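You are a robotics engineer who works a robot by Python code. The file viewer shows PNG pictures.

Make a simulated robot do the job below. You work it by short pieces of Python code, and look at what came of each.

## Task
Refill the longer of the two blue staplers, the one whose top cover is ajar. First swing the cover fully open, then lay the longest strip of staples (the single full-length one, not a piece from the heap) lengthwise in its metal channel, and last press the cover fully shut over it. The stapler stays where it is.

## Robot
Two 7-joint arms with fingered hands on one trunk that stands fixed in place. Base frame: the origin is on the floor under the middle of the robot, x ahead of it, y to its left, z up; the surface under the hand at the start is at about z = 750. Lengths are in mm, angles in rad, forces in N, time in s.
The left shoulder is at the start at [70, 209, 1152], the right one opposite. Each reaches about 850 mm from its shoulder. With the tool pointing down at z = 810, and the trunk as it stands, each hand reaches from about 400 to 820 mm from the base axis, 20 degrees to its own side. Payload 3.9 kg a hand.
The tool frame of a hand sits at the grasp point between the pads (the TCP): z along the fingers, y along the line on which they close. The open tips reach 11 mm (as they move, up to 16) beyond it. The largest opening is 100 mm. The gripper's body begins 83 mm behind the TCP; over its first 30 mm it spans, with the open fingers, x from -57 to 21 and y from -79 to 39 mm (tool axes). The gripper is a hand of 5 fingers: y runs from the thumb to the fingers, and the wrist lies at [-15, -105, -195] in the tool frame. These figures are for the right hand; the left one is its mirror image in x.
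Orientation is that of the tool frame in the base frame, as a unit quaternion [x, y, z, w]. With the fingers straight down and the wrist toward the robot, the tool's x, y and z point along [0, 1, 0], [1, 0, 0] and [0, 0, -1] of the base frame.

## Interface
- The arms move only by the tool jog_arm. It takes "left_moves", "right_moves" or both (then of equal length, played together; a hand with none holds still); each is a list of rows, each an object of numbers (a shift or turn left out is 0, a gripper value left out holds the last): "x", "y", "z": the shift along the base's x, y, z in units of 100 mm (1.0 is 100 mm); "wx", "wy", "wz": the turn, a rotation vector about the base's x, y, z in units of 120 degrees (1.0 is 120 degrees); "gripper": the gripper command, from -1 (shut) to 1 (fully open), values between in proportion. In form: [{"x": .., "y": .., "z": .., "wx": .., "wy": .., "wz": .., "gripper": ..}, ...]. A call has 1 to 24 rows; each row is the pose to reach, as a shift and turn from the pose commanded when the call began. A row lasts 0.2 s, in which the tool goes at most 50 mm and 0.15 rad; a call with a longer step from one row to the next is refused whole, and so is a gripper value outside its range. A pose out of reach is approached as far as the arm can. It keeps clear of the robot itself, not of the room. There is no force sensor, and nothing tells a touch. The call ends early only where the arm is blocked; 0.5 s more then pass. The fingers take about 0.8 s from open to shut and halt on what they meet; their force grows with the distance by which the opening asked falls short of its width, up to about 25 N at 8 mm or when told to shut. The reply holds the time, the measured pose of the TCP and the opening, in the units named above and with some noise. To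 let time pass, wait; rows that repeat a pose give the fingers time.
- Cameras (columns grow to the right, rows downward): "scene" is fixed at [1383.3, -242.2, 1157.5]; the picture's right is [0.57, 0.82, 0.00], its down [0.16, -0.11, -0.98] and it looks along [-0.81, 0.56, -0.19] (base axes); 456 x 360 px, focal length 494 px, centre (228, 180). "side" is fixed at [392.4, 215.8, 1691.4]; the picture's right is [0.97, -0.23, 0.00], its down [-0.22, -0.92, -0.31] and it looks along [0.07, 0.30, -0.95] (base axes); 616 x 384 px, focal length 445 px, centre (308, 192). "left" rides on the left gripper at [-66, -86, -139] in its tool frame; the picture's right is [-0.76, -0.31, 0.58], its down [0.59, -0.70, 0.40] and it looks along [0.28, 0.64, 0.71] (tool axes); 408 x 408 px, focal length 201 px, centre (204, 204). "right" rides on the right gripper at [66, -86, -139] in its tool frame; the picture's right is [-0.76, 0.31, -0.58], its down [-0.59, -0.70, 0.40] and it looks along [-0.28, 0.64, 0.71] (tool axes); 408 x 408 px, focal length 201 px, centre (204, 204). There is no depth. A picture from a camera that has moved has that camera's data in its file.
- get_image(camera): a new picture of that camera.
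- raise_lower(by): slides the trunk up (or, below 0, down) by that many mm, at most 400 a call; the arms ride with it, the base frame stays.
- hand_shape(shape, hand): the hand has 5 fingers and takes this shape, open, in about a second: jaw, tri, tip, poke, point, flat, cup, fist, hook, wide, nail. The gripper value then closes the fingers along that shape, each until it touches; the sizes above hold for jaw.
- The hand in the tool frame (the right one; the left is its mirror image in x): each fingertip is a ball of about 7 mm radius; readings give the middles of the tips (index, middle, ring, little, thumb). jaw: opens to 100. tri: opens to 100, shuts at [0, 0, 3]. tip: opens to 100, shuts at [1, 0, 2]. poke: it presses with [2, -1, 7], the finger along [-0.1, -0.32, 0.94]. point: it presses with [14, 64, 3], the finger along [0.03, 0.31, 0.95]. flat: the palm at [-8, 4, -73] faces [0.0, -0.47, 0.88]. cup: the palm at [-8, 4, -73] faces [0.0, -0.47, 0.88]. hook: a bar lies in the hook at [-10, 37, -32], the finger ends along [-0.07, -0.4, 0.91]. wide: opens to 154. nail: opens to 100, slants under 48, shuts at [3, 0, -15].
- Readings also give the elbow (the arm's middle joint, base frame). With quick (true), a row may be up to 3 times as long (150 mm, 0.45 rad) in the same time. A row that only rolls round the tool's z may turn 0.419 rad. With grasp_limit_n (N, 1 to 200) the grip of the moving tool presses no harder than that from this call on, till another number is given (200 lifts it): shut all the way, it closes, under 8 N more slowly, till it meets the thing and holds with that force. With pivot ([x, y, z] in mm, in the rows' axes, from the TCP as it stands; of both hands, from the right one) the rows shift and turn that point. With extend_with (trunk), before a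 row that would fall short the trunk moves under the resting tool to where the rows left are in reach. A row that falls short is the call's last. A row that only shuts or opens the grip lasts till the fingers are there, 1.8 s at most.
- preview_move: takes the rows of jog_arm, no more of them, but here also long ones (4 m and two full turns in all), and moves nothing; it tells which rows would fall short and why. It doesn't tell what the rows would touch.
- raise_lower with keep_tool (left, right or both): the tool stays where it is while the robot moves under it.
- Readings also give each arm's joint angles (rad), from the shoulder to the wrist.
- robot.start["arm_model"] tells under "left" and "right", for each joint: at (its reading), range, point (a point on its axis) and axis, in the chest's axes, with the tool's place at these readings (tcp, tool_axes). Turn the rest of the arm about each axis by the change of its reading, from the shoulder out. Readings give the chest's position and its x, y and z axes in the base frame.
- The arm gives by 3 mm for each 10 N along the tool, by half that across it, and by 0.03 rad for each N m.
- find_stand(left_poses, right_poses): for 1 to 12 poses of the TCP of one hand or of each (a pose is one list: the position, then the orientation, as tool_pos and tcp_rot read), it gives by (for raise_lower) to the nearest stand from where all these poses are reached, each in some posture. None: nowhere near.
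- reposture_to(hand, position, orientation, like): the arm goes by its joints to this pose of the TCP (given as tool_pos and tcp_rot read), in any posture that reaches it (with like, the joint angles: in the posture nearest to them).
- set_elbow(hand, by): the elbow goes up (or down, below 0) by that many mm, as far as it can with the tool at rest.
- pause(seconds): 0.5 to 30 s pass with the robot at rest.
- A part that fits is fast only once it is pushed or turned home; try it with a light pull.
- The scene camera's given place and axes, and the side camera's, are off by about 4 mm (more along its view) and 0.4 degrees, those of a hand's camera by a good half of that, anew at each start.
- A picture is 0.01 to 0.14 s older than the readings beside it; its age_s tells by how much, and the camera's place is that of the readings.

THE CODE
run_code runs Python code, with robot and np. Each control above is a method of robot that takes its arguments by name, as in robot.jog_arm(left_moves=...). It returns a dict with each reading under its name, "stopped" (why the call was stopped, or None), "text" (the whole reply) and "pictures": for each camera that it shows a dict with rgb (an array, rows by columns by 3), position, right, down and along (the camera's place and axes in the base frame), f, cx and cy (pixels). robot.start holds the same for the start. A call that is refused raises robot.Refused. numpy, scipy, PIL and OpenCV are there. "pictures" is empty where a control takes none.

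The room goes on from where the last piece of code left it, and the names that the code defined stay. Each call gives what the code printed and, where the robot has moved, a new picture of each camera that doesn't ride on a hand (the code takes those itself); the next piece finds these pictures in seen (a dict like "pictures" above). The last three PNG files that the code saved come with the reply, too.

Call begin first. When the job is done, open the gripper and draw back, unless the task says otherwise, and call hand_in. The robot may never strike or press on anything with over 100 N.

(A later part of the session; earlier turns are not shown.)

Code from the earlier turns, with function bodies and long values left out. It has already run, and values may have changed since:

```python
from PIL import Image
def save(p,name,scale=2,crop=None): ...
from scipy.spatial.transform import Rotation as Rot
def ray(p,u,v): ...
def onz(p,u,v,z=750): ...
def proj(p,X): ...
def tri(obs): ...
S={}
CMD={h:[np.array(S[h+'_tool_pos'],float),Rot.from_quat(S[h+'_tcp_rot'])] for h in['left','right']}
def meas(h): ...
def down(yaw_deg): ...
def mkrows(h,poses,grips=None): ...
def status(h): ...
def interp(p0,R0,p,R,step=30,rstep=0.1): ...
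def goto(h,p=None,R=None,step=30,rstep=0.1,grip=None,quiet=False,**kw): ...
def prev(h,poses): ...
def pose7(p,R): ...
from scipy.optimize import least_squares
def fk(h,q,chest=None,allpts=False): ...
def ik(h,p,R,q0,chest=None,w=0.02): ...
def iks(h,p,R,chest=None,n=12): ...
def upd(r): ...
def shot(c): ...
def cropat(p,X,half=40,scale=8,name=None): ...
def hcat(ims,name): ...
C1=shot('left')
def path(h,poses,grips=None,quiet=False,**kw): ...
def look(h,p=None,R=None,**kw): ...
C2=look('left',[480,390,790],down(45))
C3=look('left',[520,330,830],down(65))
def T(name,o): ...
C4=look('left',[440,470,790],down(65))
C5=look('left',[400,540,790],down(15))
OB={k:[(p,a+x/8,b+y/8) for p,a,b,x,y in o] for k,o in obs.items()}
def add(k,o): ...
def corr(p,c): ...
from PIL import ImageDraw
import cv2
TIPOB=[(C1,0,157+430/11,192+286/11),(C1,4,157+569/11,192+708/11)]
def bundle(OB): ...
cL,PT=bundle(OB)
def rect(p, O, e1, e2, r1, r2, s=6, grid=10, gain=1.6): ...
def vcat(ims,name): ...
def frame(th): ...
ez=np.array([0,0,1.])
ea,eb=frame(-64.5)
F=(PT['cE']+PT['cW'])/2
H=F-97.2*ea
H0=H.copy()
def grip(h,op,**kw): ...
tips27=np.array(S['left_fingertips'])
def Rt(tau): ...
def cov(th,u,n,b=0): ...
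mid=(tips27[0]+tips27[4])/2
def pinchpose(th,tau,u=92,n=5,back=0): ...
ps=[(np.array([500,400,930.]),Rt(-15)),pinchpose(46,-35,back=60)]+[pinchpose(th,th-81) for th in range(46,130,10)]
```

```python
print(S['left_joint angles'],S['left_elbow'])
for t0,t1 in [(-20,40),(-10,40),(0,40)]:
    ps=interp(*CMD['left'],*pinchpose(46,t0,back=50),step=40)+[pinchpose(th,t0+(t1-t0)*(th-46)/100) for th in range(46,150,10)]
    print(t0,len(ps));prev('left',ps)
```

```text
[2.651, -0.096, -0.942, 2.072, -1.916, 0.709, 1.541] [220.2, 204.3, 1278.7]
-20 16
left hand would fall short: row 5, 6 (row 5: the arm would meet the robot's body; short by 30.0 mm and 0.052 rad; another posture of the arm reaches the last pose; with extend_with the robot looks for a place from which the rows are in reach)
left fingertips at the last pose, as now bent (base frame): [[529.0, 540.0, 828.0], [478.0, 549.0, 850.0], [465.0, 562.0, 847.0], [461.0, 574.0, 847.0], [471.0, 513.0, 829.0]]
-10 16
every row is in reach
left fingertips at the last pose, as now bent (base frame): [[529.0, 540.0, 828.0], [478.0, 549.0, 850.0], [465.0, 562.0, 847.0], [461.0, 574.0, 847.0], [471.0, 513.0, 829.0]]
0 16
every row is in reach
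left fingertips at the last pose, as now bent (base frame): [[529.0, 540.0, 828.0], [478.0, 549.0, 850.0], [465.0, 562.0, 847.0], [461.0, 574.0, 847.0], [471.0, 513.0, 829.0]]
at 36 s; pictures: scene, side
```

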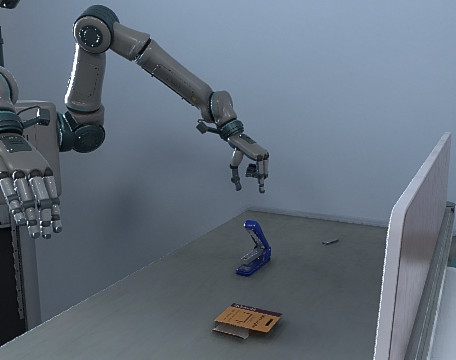

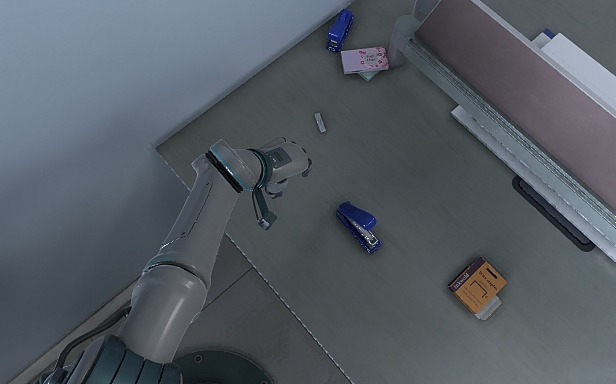

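```python
goto('left',*pinchpose(46,-10,back=50))
goto('right',[560,80,900],down(35));goto('right',[550,190,820],down(58))
upd(robot.pause(seconds=0.5))
L=shot('left');R1=shot('right')
def mark(p,pts,X,half=60,scale=8,col='red'):
    im=cropat(p,X,half,scale);d=ImageDraw.Draw(im);u0,v0=np.round(proj(p,X))-half
    for q in pts:
        u,v=(proj(p,q)-[u0,v0])*scale;d.ellipse([u-3,v-3,u+3,v+3],outline=col)
    return im
pts=[cov(46,92,5,-13),cov(46,92,5,13),H-17*eb,PT['cE'],PT['cW']]
hcat([mark(corr(L,cL),pts,cov(46,70,0),70,6),mark(R1,pts,cov(20,60,0),52,8)],'a.png');save(R1,'r.png',2)
```

```text
left t 39.4 pos [563.8 394.  903.7] err [ 1.17 -0.12  1.5 ] roterr [-0.13  0.52  0.23] open 53.3 stop None
right t 41.2 pos [559.3  80.3 900.5] err [-0.7  0.3  0.5] roterr [-0.26  0.   -0.28] open 99.8 stop None
right t 42.7 pos [550.2 188.8 818.5] err [ 0.2 -1.2 -1.5] roterr [-0.22  0.06 -0.05] open 99.8 stop None
crop (171, 194, 311, 334) scale 6
crop (123, 39, 227, 143) scale 8
at 43 s; pictures: scene, side, a.png, r.png
```

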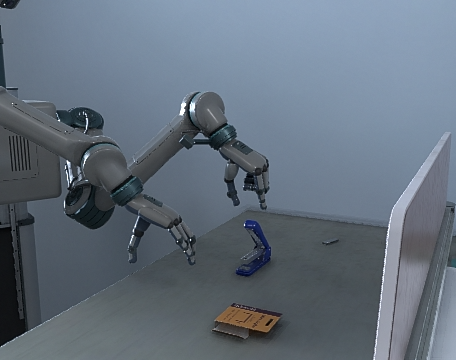

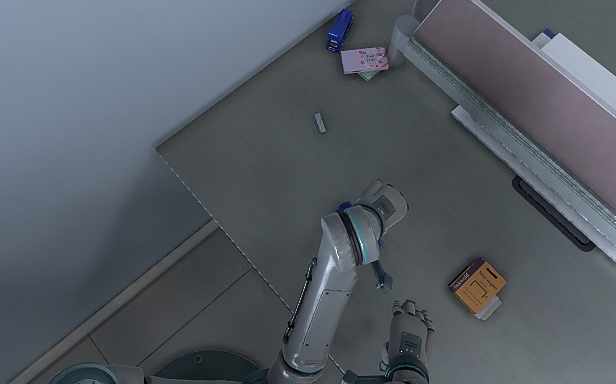

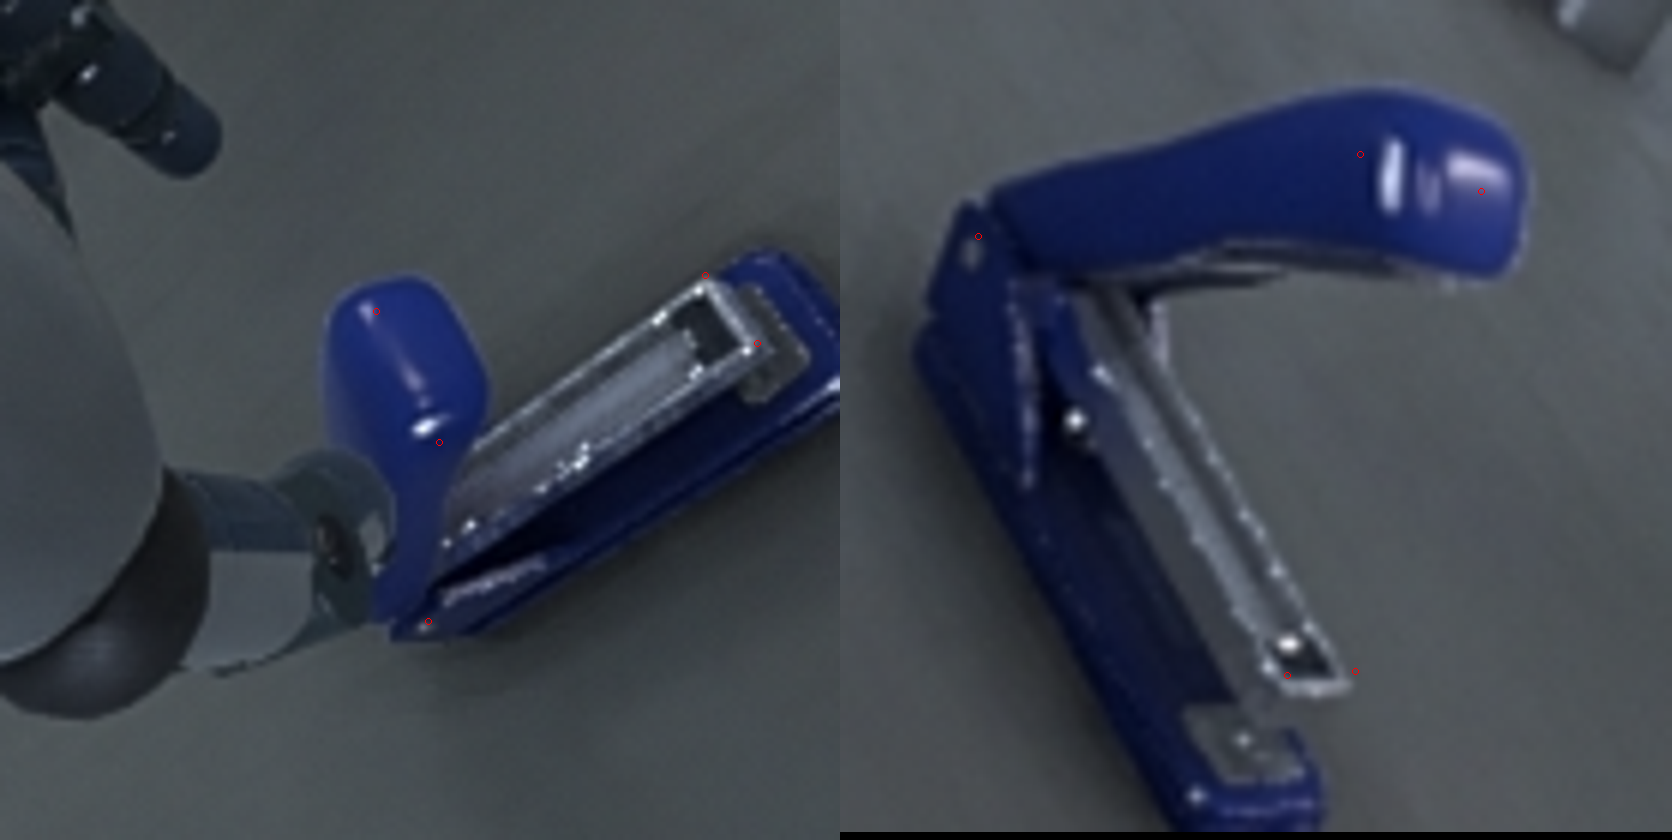

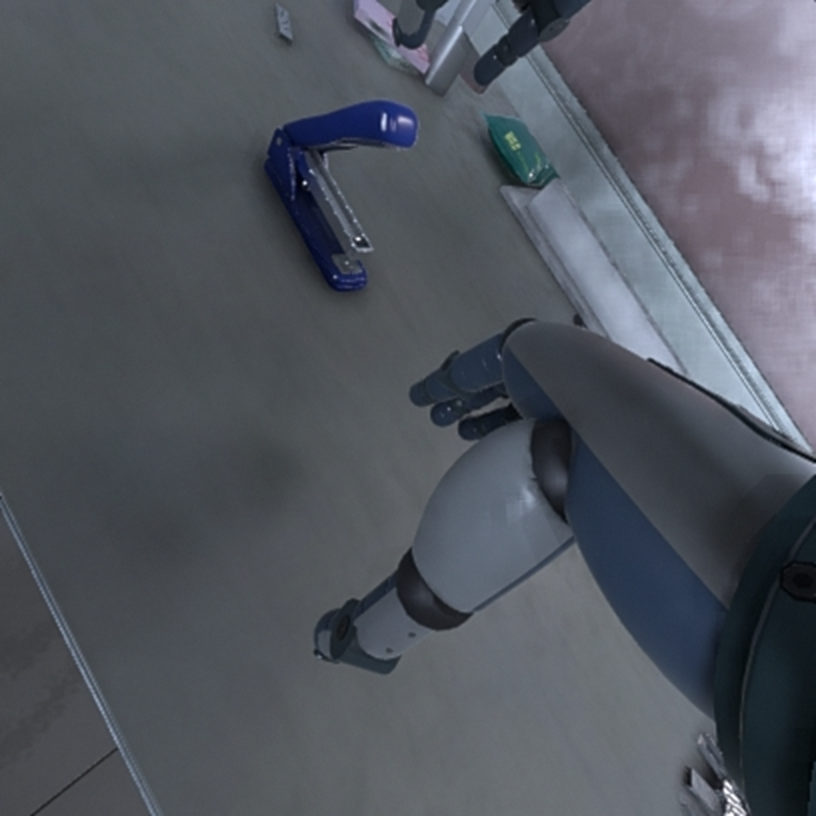

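```python
print(S['left_joint angles'],S['left_elbow'])
goto('left',*pinchpose(46,-10),step=12)
upd(robot.pause(seconds=0.5));status('left')
L=shot('left');R1=shot('right')
hcat([mark(corr(L,cL),pts,cov(46,80,0),70,6),mark(R1,pts,cov(30,70,0),60,7)],'a.png')
```

```text
[0.93, -0.326, -2.532, 1.82, -1.497, 2.044, 1.963] [307.2, 132.4, 883.5]
left t 44.5 pos [560.2 401.1 855.3] err [ 1.3  -0.86  2.34] roterr [-0.1   0.37  0.12] open 53.3 stop None
left t 45.0 pos [560.2 401.3 855.3] err [ 1.3  -0.66  2.34] roterr [-0.1   0.37  0.12] open 53.3 stop None
crop (147, 180, 287, 320) scale 6
crop (122, 25, 242, 145) scale 7
at 45 s; pictures: scene, side, a.png
```

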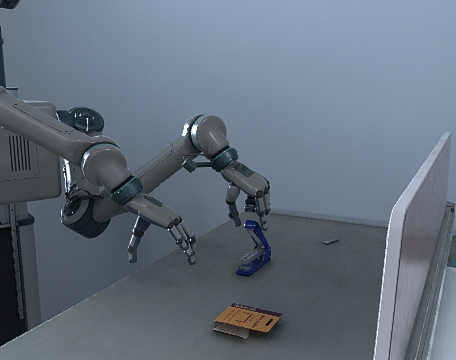

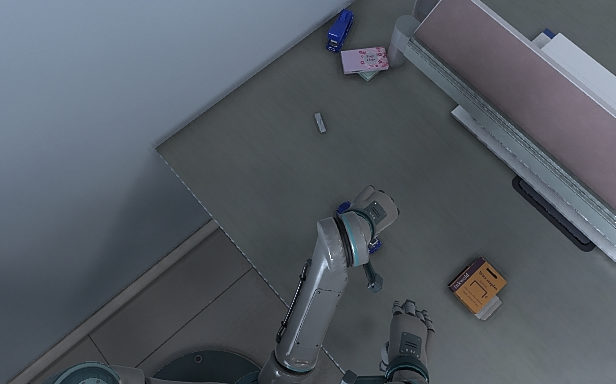

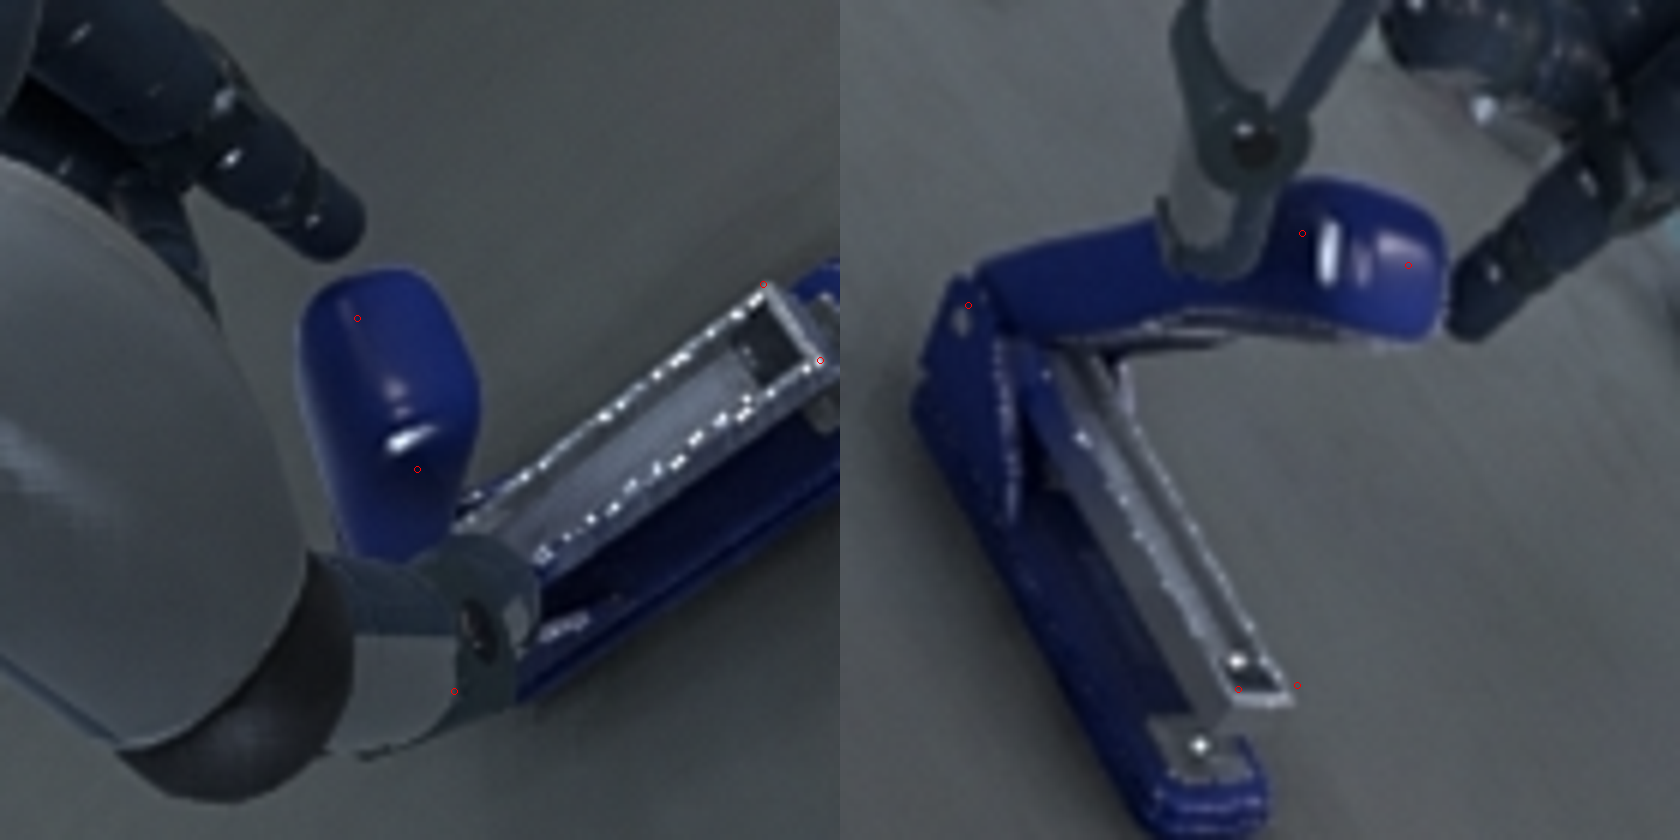

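```python
def avg(h,n=3):
    ps=[];qs=[]
    for i in range(n):
        upd(robot.pause(seconds=0.5));p,R=meas(h);ps.append(p);qs.append(R)
    return np.mean(ps,0),Rot.concatenate(qs).mean()
def servo(h,p,R,it=2,n=2,tol=0.35):
    for i in range(it):
        pm,Rm=avg(h,n);e=np.asarray(p)-pm;w=(R*Rm.inv()).as_rotvec()
        if np.linalg.norm(e)<tol and np.linalg.norm(w)<0.003: break
        goto(h,CMD[h][0]+e,Rot.from_rotvec(w)*CMD[h][1],quiet=True)
    pm,Rm=avg(h,n);print('servo resid',pm-p,np.degrees((Rm*R.inv()).as_rotvec()));return pm,Rm
servo('left',*pinchpose(46,-10))
grip('left',40)
grip('left',0,grasp_limit_n=4)
upd(robot.pause(seconds=0.5));status('left');print(S['left_fingertips'])
L=shot('left');R2=shot('right')
hcat([mark(corr(L,cL),pts,cov(46,80,0),70,6),mark(R2,pts,cov(30,70,0),60,7)],'a.png')
```

```text
servo resid [-0.75  0.29  1.19] [0.   0.3  0.21]
open 36.4 [[-0.8, 27.3, 4.1], [7.8, -10.4, -31.8], [23.8, -15.6, -40.6], [32.7, -15.8, -48.8], [-0.2, -27.9, 3.5]]
open 27.3 [[-0.2, 18.6, 4.1], [8.0, -13.6, -36.7], [24.1, -18.2, -45.5], [31.7, -16.2, -53.6], [-0.3, -23.3, 3.2]]
left t 53.2 pos [558.2 402.3 854.1] err [ 1.66 -0.12  1.71] roterr [ 0.03  0.38 -0.03] open 26.6 stop None
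[[-0.2, 18.6, 4.1], [7.9, -14.9, -42.2], [24.4, -19.6, -49.0], [32.4, -16.8, -58.4], [-0.3, -23.3, 3.2]]
crop (148, 176, 288, 316) scale 6
crop (121, 25, 241, 145) scale 7
at 53 s; pictures: scene, side, a.png
```

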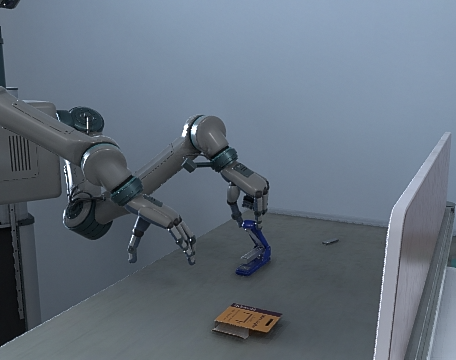

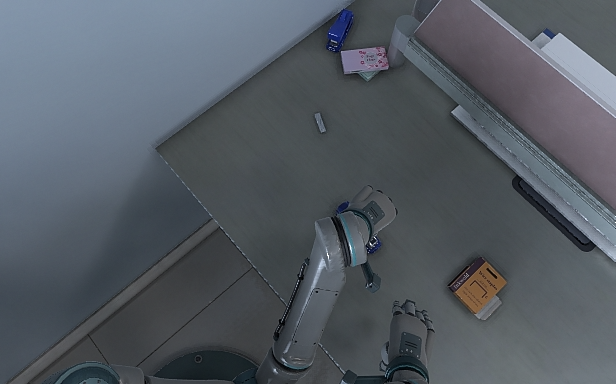

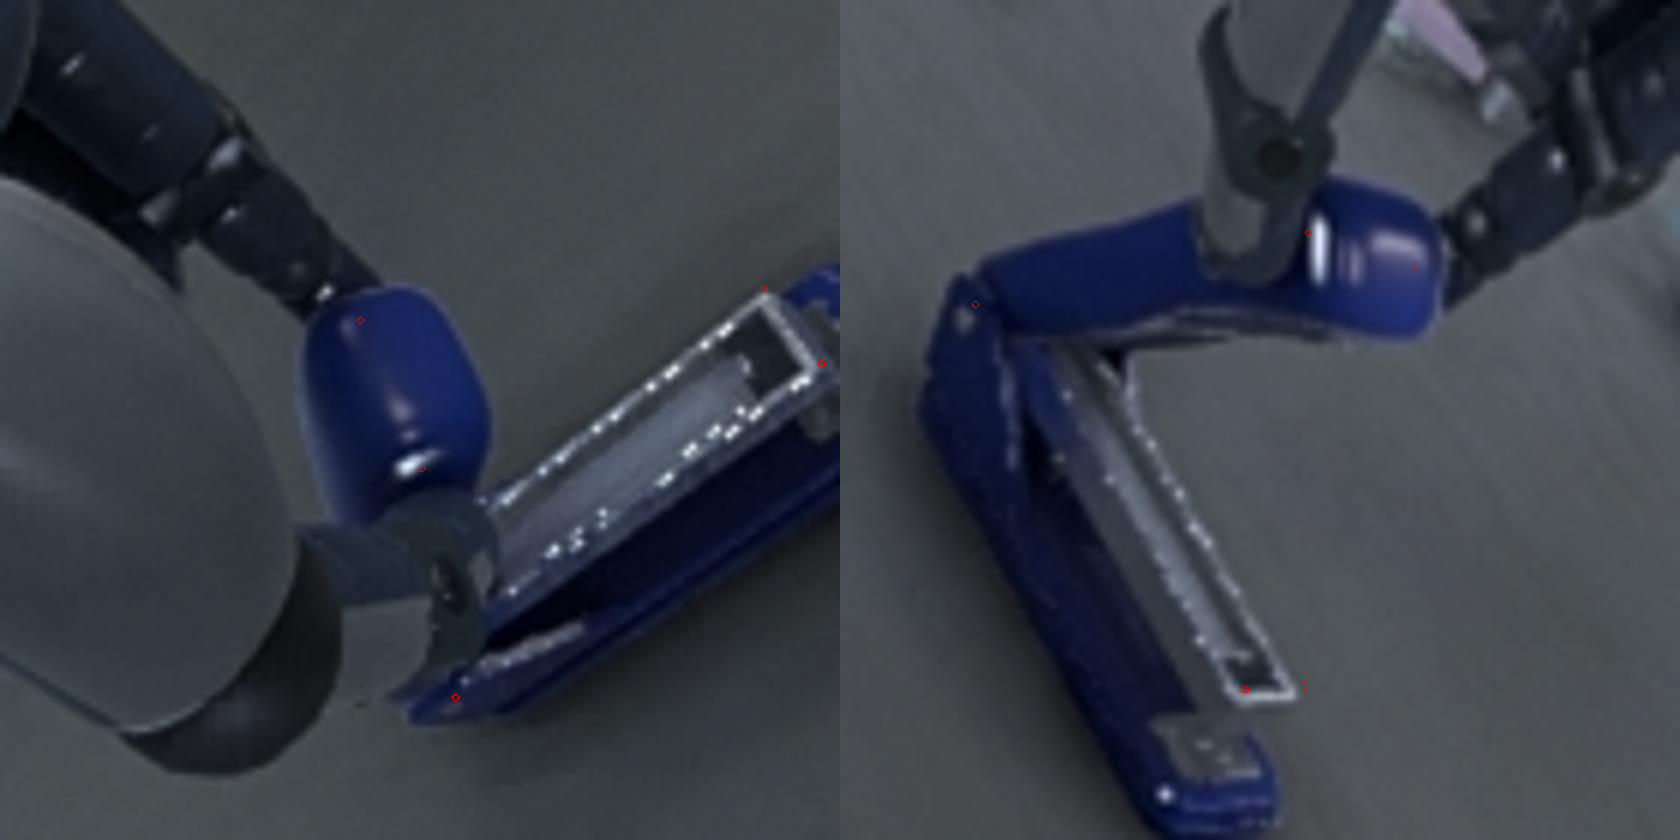

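```python
goto('left',CMD['left'][0]+eb*1.8)
off=CMD['left'][0]-pinchpose(46,-10)[0];dRo=CMD['left'][1]*Rt(-10).inv();print(off)
def tauf(th): return -10+(th-46)*0.5
def swing(t0,t1,d=2.5):
    n=int(np.ceil(abs(t1-t0)/d));ps=[]
    for th in np.linspace(t0,t1,n+1)[1:]:
        p,R=pinchpose(th,tauf(th));ps.append((p+off,dRo*R))
    path('left',ps);print(S['left_fingertips'][0],S['left_fingertips'][4],'elbow',S['left_elbow'])
def view(th):
    upd(robot.pause(seconds=0.5))
    global L,Rr
    L=shot('left');Rr=shot('right')
    pts=[cov(th,102.5,-2.5,-14),cov(th,102.5,-2.5,14),H-17*eb,PT['cE'],PT['cW']]
    hcat([mark(corr(L,cL),pts,H+30*ez+20*ea,105,4),mark(Rr,pts,H+30*ez+30*ea,70,6)],'a.png')
swing(46,66);view(66)
```

```text
left t 53.7 pos [559.2 402.  853.4] err [ 1.04 -1.2   1.01] roterr [-0.17  0.5  -0.11] open 27.9 stop None
[-0.73  1.24 -0.57]
left t 55.7 pos [547.3 428.  870.1] err [ 1.2  -0.48  1.24] roterr [ 0.28  0.05 -0.26] open 27.2 stop None
[-0.2, 18.6, 4.1] [-1.7, -23.1, 3.9] elbow [303.5, 158.2, 865.9]
crop (127, 157, 337, 367) scale 4
crop (99, -1, 239, 139) scale 6
at 56 s; pictures: scene, side, a.png
```

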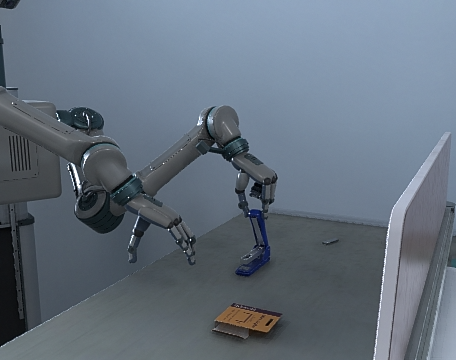

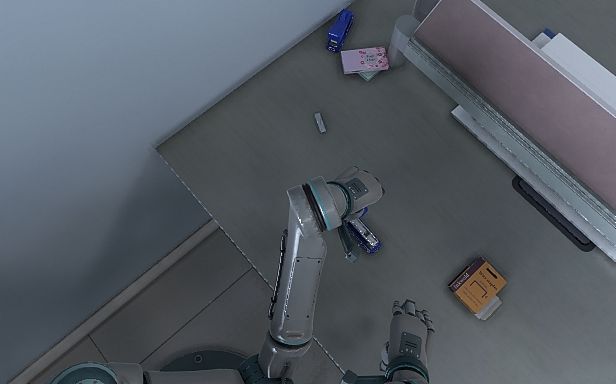

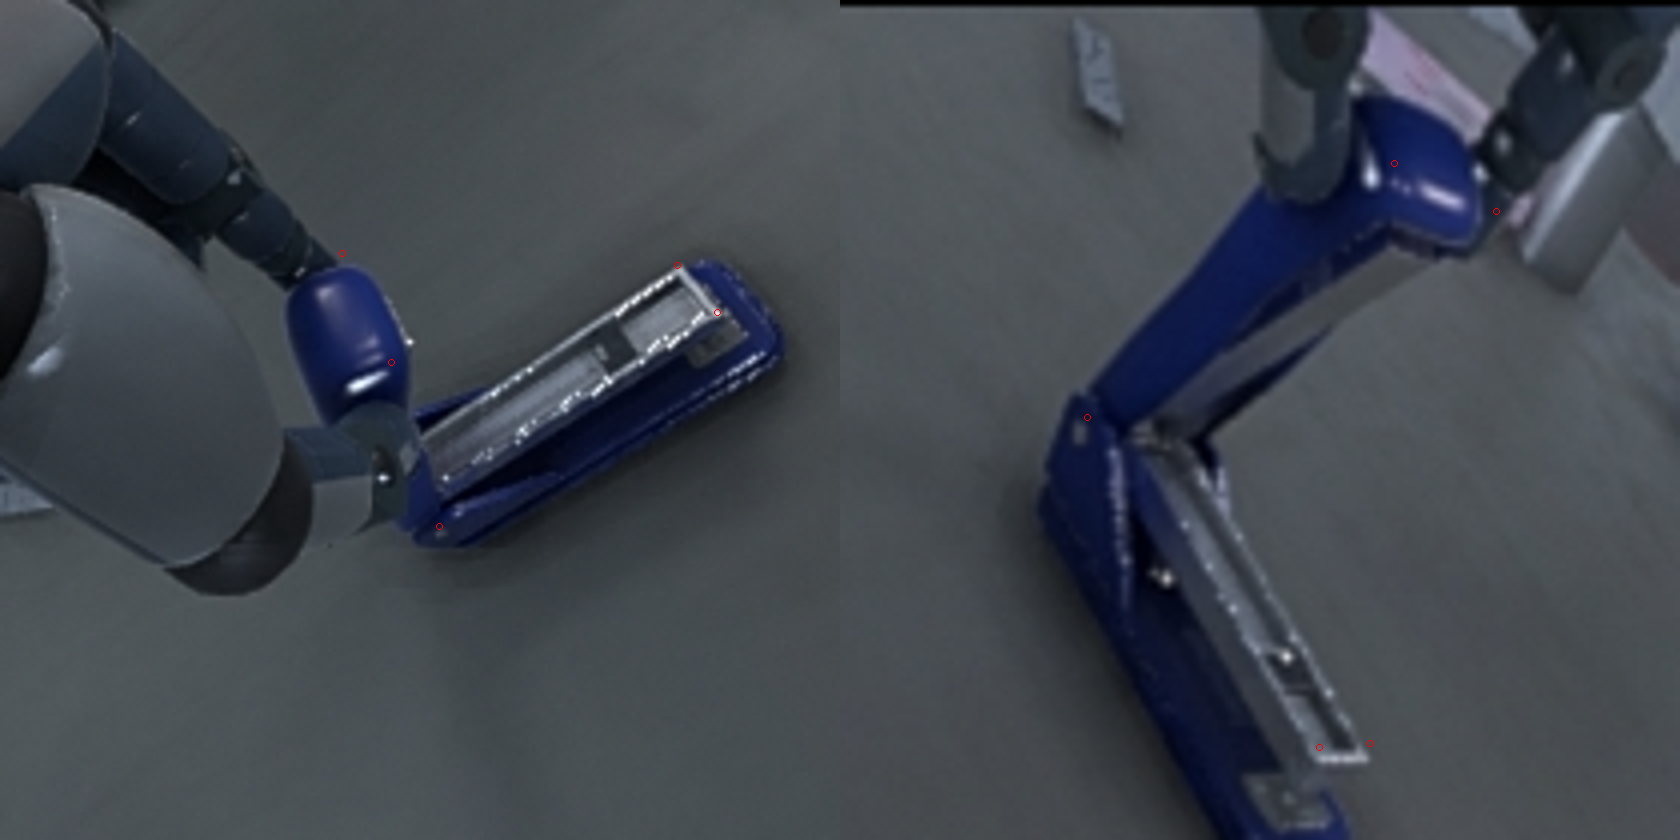

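```python
swing(66,96);view(96)
```

```text
left t 59.1 pos [527.  471.2 875.5] err [ 1.67 -0.83  1.87] roterr [ 0.46 -0.01 -0.16] open 27.4 stop None
[-0.2, 18.6, 4.1] [0.1, -23.1, 3.2] elbow [317.9, 209.9, 880.1]
crop (155, 148, 365, 358) scale 4
crop (99, -1, 239, 139) scale 6
at 60 s; pictures: scene, side, a.png
```

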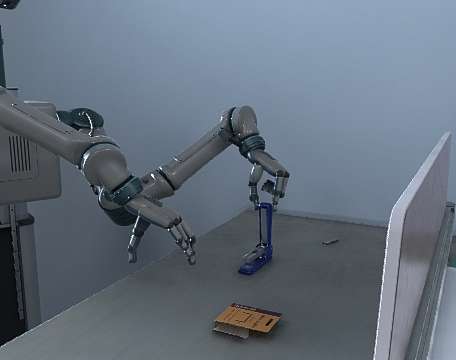

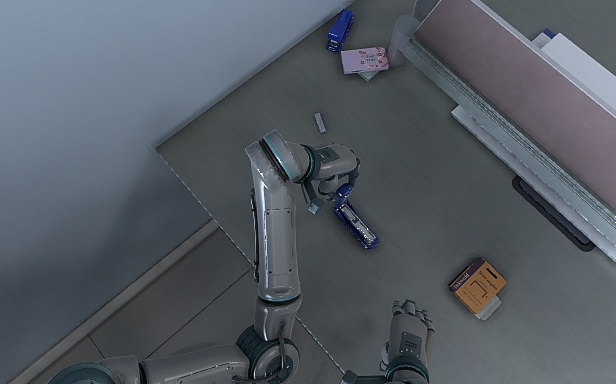

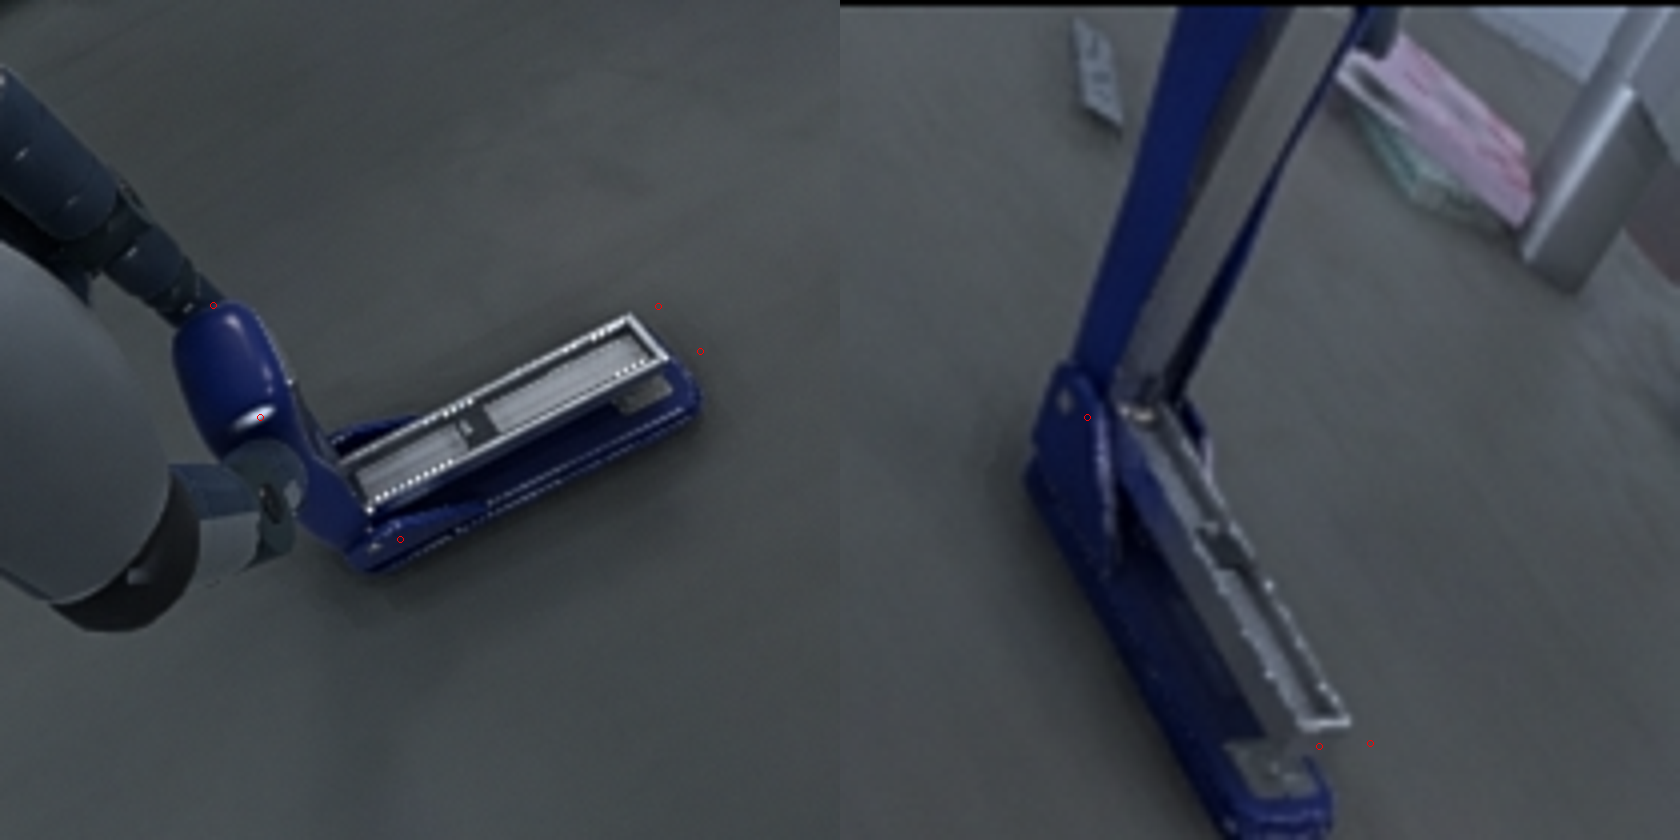

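```python
def fitR(o):
    def f(c): return np.concatenate([c[:3]/2.0,c[3:]/0.004]+[(proj(corr(p,c),X)-[u,v])/0.5 for p,X,u,v in o])
    s=least_squares(f,np.zeros(6),x_scale=[1,1,1,.002,.002,.002]);print(s.x[:3],np.degrees(s.x[3:]),s.fun[6:]*0.5);return s.x
cR=fitR([(R1,PT['pin'],139.5,70.5),(R1,PT['cW'],178.4,125.75),(R1,PT['cE'],187,125)])
def loc(X): d=np.asarray(X)-H;return np.array([d@ea,d@eb,X[2]])
for k,l,r_ in [('pin',(375,547),(136.5,66.2)),('cE',(629,314),(184.2,119.5)),('cW',(669,357),(176.3,120.5))]:
    X,res=tri([(corr(L,cL),155+l[0]/4,148+l[1]/4),(corr(Rr,cR),*r_)]);print(k,loc(X),loc(PT[k]),res)
p,R=meas('left');print(loc(p+R.apply(mid)))
# right-hand reach for pinching the base
for tilt in (-20,-35,-50):
  for roll in (0,10):
    R=Rot.from_rotvec(-ea*np.radians(roll))*Rt(tilt);p=H+80*ea;p[2]=762
    print(tilt,roll,'wrist',p+R.apply([-15,-105,-195]),np.linalg.norm(p+R.apply([-15,-105,-195])-[70,-209,1031]))
```

```text
[ 0.96  1.84 -1.  ] [-0.12  0.02 -0.  ] [ 0.22  0.15 -0.03 -0.24 -0.16 -0.1 ]
pin [ -8.04 -16.59 779.57] [ -0.05 -17.   780.15] [array([-0.,  1.]), array([0.8, 0.3])]
cE [ 88.29   9.14 786.71] [ 96.9    8.11 786.07] [array([-0. ,  0.7]), array([0.5, 0.1])]
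cW [ 89.5   -6.28 785.92] [ 97.5   -8.11 785.72] [array([-0. ,  0.5]), array([0.4, 0. ])]
[-14.39   0.95 872.37]
-20 0 wrist [507.8  266.82 940.11] 652.9380756614827
-20 10 wrist [537.15 280.82 955.64] 681.0524269223692
-35 0 wrist [526.46 227.69 913.13] 642.610060311228
-35 10 wrist [551.59 239.68 929.07] 666.0524997473414
-50 0 wrist [541.48 196.2  875.85] 640.7436814261753
-50 10 wrist [560.76 205.4  892.36] 657.113983331844
at 60 s; pictures: none, as the robot has not moved
```

```python
H_orig=H.copy()
state=dict(th=91.,sa=-8.,dr=0.,tau=tauf(96))
def swpose(th,sa,dr,tau):
    p,R=pinchpose(th,tau,u=92-dr);return p+off+sa*ea,dRo*R
print(swpose(**state)[0]-CMD['left'][0])
def swing2(n,**to):
    ps=[]
    for k in range(1,n+1):
        s={q:state[q]+(to.get(q,state[q])-state[q])*k/n for q in state};ps.append(swpose(**s))
    path('left',ps);state.update(to);print(S['left_fingertips'][0],S['left_fingertips'][4],'elbow',S['left_elbow'])
def view():
    upd(robot.pause(seconds=0.5))
    global L,Rr
    L=shot('left');Rr=shot('right');th=state['th'];s=state['sa']*ea
    pts=[cov(th,102.5,-2.5,-14)+s,cov(th,102.5,-2.5,14)+s,H-17*eb+s,PT['cE']+s,PT['cW']+s]
    hcat([mark(corr(L,cL),pts,H+30*ez+10*ea,105,4),mark(corr(Rr,cR),pts,H+20*ez+30*ea,70,6)],'a.png')
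    p,R=meas('left');print('pinch',loc(p+R.apply(mid)))
swing2(2,dr=1.8)
swing2(7,th=106,tau=24);view()
```

```text
[-0.01  0.01  0.93]
left t 60.3 pos [526.1 471.1 874.6] err [ 0.76 -0.92  1.84] roterr [-0.08  0.18 -0.38] open 26.8 stop None
[-0.2, 18.6, 4.1] [0.1, -23.1, 3.2] elbow [321.1, 210.0, 883.7]
left t 62.1 pos [517.6 493.2 870.1] err [ 2.41 -0.08  2.29] roterr [-0.07  0.1  -0.37] open 27.7 stop None
[-0.2, 18.6, 4.1] [-1.3, -23.0, 1.8] elbow [320.8, 234.0, 889.6]
crop (157, 146, 367, 356) scale 4
crop (95, 8, 235, 148) scale 6
pinch [-38.3    2.04 867.04]
at 63 s; pictures: scene, side, a.png
```

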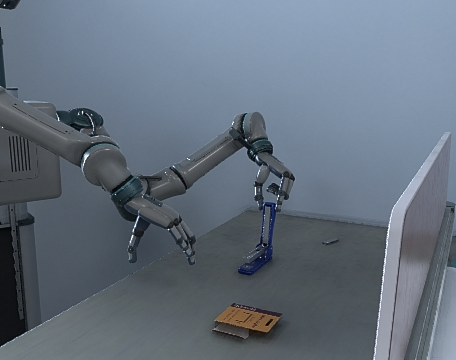

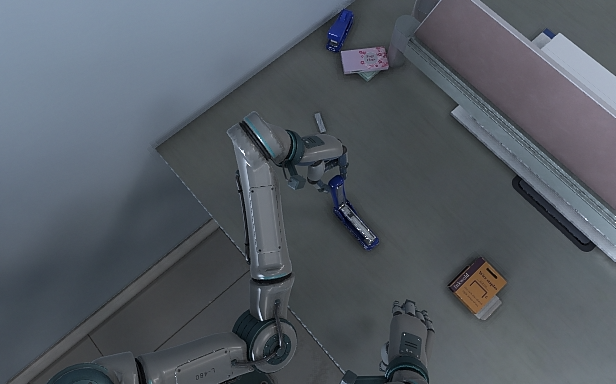

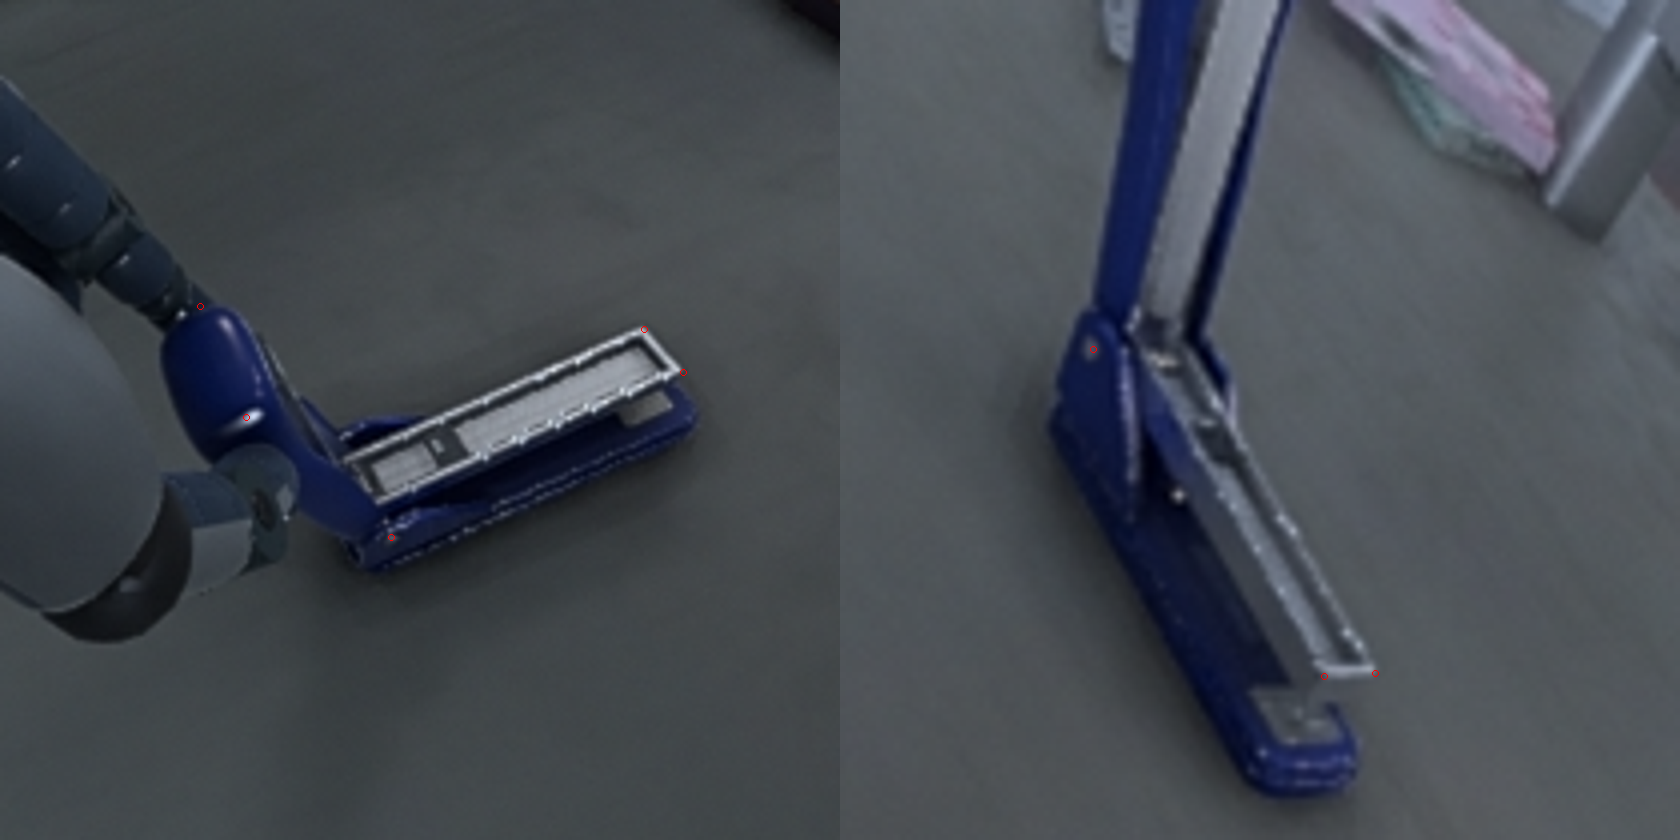

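```python
swing2(6,th=118,tau=32);view()
```

```text
left t 64.1 pos [509.5 508.8 862.2] err [ 1.83 -0.26  2.63] roterr [ 0.11  0.2  -0.2 ] open 27.8 stop None
[-0.2, 18.6, 4.1] [-1.3, -23.0, 1.8] elbow [317.9, 258.0, 887.7]
crop (166, 143, 376, 353) scale 4
crop (95, 8, 235, 148) scale 6
pinch [-55.05   1.23 859.55]
at 65 s; pictures: scene, side, a.png
```

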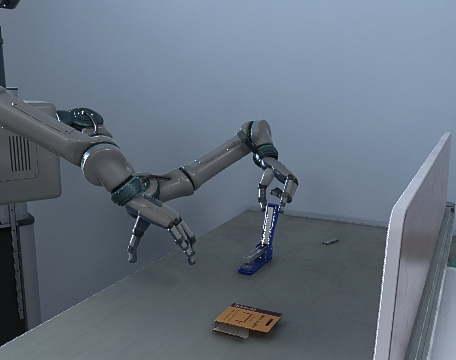

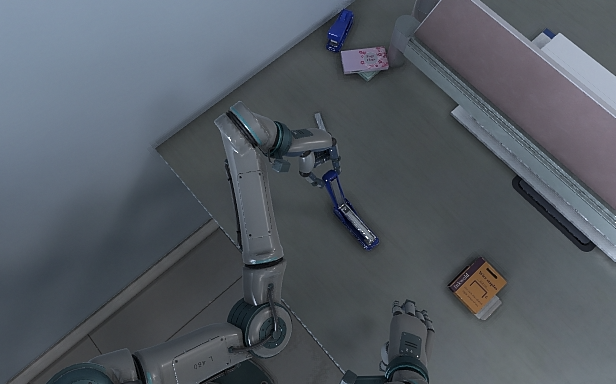

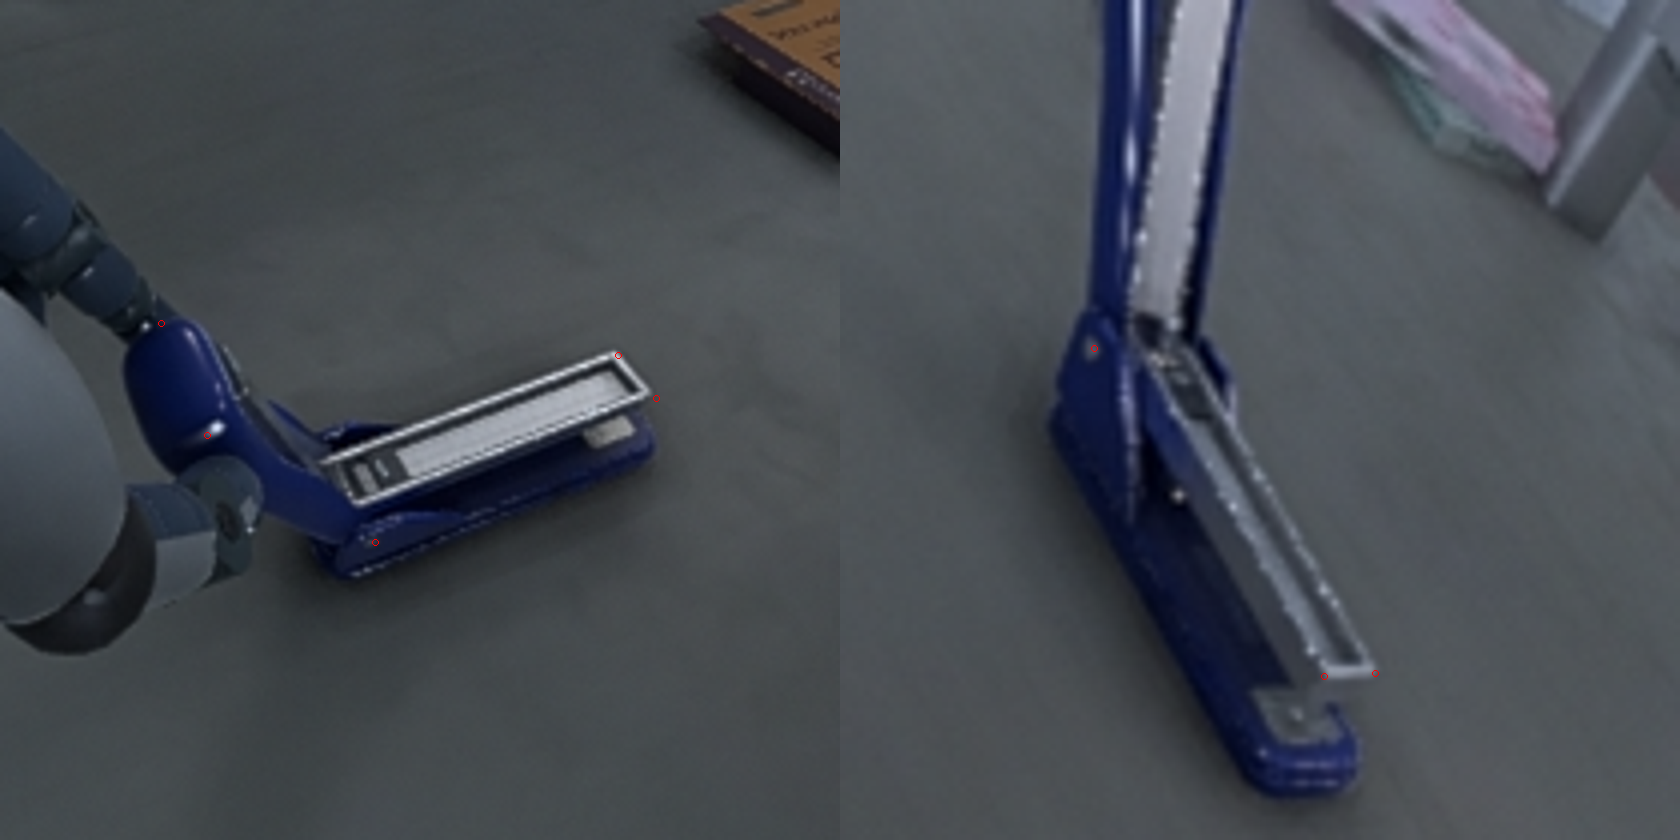

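```python
swing2(5,th=126,tau=36);view()
```

```text
left t 66.1 pos [504.8 517.2 855. ] err [ 1.64 -1.32  2.82] roterr [ 0.03  0.14 -0.16] open 27.8 stop None
[-0.2, 18.6, 4.1] [-1.3, -23.0, 1.8] elbow [314.8, 268.8, 892.8]
crop (172, 140, 382, 350) scale 4
crop (95, 8, 235, 148) scale 6
pinch [-64.88   0.69 852.17]
at 67 s; pictures: scene, side, a.png
```

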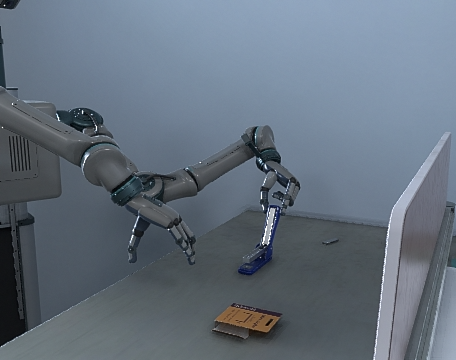

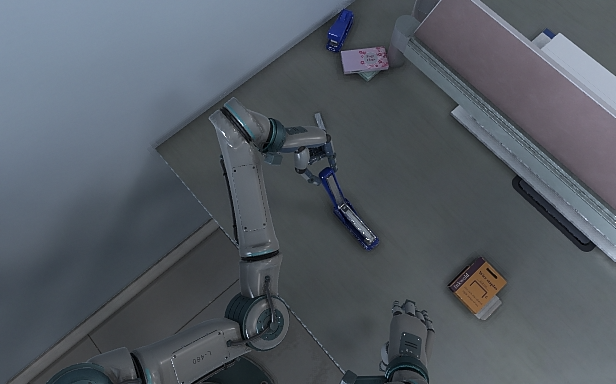

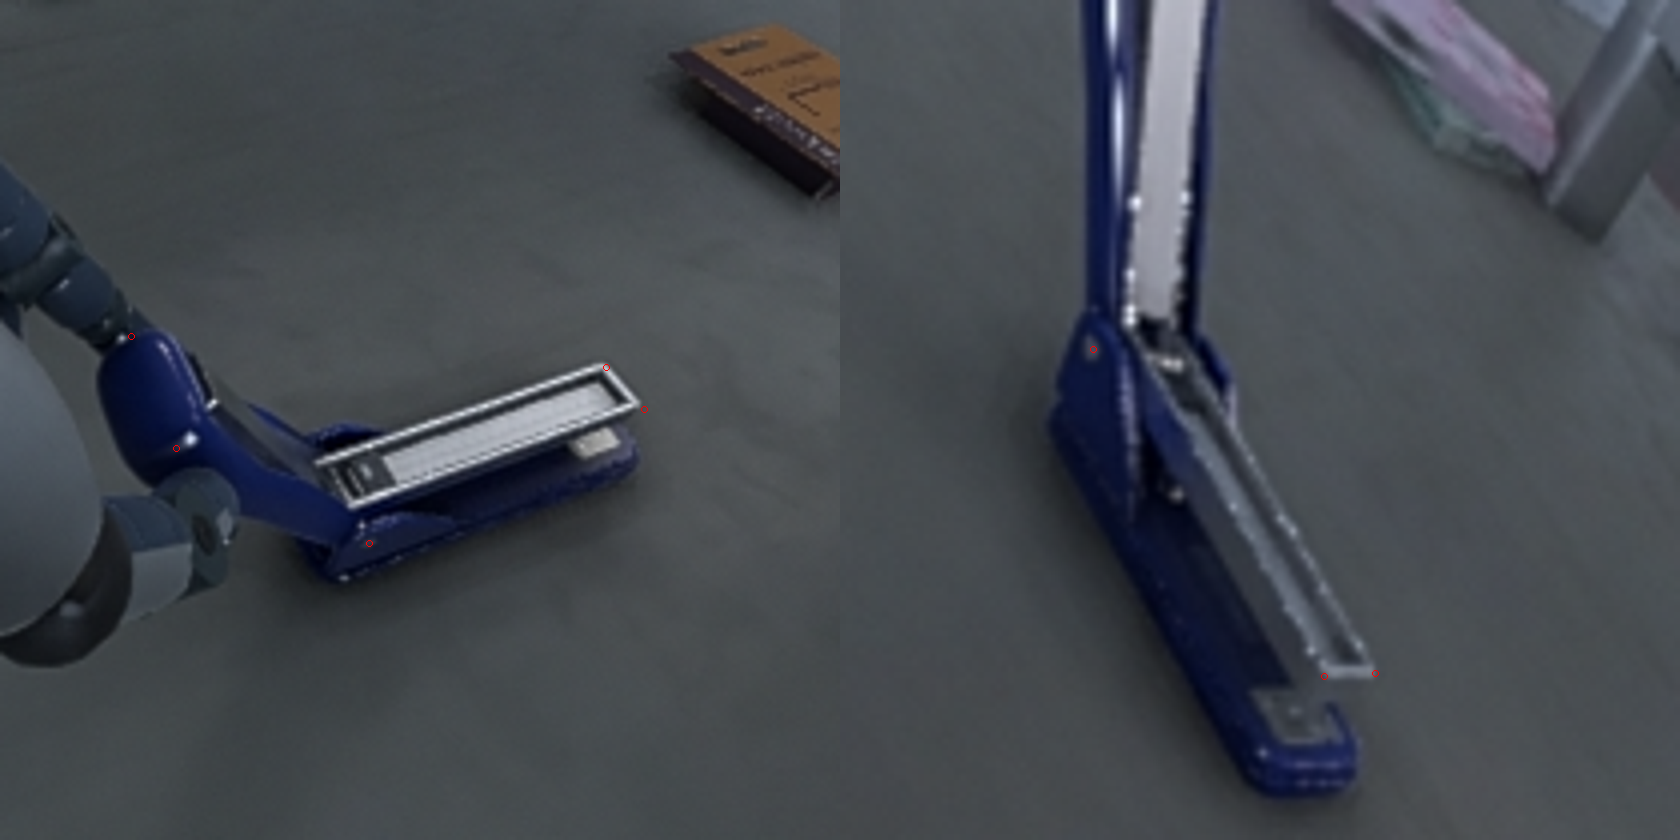

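```python
def gray(p): return cv2.cvtColor(np.asarray(p['rgb']).astype(np.uint8),cv2.COLOR_RGB2GRAY).astype(np.float32)
def shift(p0,p1,box):
    a=gray(p0)[box[1]:box[3],box[0]:box[2]];m=10
    b=gray(p1)[box[1]-m:box[3]+m,box[0]-m:box[2]+m]
    a=cv2.resize(cv2.GaussianBlur(a,(0,0),0.7),None,fx=4,fy=4,interpolation=cv2.INTER_CUBIC);b=cv2.resize(cv2.GaussianBlur(b,(0,0),0.7),None,fx=4,fy=4,interpolation=cv2.INTER_CUBIC)
    r=cv2.matchTemplate(b,a,cv2.TM_CCOEFF_NORMED);_,mx,_,l=cv2.minMaxLoc(r);return np.array(l)/4-m,mx
ref=Rr;box=(155,108,195,146)
for th in range(130,155,4):
    swing2(2,th=th,tau=min(42,36+(th-126)*0.3));upd(robot.pause(seconds=0.5))
    s,mx=shift(ref,shot('right'),box);print(th,s,mx)
    if np.linalg.norm(s)>1.0:break
view()
```

```text
left t 67.2 pos [503.1 522.9 850.4] err [2.01 0.05 2.41] roterr [ 0.25  0.05 -0.09] open 27.8 stop None
[-0.2, 18.6, 4.1] [-1.3, -23.0, 1.8] elbow [313.5, 276.3, 892.5]
130 [0.25 0.  ] 0.9941487312316895
left t 68.6 pos [500.2 527.1 846.2] err [1.05 0.19 2.72] roterr [ 0.22  0.28 -0.19] open 27.8 stop None
[-0.2, 18.6, 4.1] [-1.3, -23.0, 1.8] elbow [312.7, 278.7, 892.5]
134 [0. 0.] 0.9955024719238281
left t 69.7 pos [498.3 530.2 839.9] err [ 0.94 -0.47  1.24] roterr [ 0.17  0.23 -0.07] open 27.1 stop None
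[-0.2, 18.6, 4.1] [0.9, -23.4, 3.5] elbow [313.7, 280.8, 891.2]
138 [0.25 0.25] 0.9933849573135376
left t 71.0 pos [496.1 535.3 834.5] err [0.39 1.17 0.93] roterr [ 0.25  0.17 -0.3 ] open 27.1 stop None
[-0.2, 18.6, 4.1] [0.9, -23.4, 3.5] elbow [310.9, 286.4, 891.9]
142 [0.25 0.25] 0.9820379018783569
left t 72.1 pos [495.8 535.8 829.5] err [ 1.58 -1.46  1.27] roterr [ 0.22  0.16 -0.12] open 27.3 stop None
[-0.2, 18.6, 4.1] [0.9, -23.4, 3.5] elbow [309.5, 289.6, 891.9]
146 [0.25 0.5 ] 0.9881803393363953
left t 73.4 pos [495.1 539.8 825. ] err [ 2.19 -0.2   2.3 ] roterr [ 0.22  0.16 -0.12] open 27.2 stop None
[-0.2, 18.6, 4.1] [0.9, -23.4, 3.5] elbow [310.9, 291.4, 890.9]
150 [0.25 0.25] 0.9873606562614441
left t 74.6 pos [492.6 541.4 818.7] err [ 0.83 -0.99  1.72] roterr [ 0.22  0.16 -0.12] open 27.3 stop None
[-0.2, 18.6, 4.1] [0.9, -23.4, 3.5] elbow [310.1, 292.2, 888.5]
154 [0.25 0.5 ] 0.9870538711547852
crop (201, 120, 411, 330) scale 4
crop (95, 8, 235, 148) scale 6
pinch [-91.27   0.11 816.38]
at 76 s; pictures: scene, side, a.png
```

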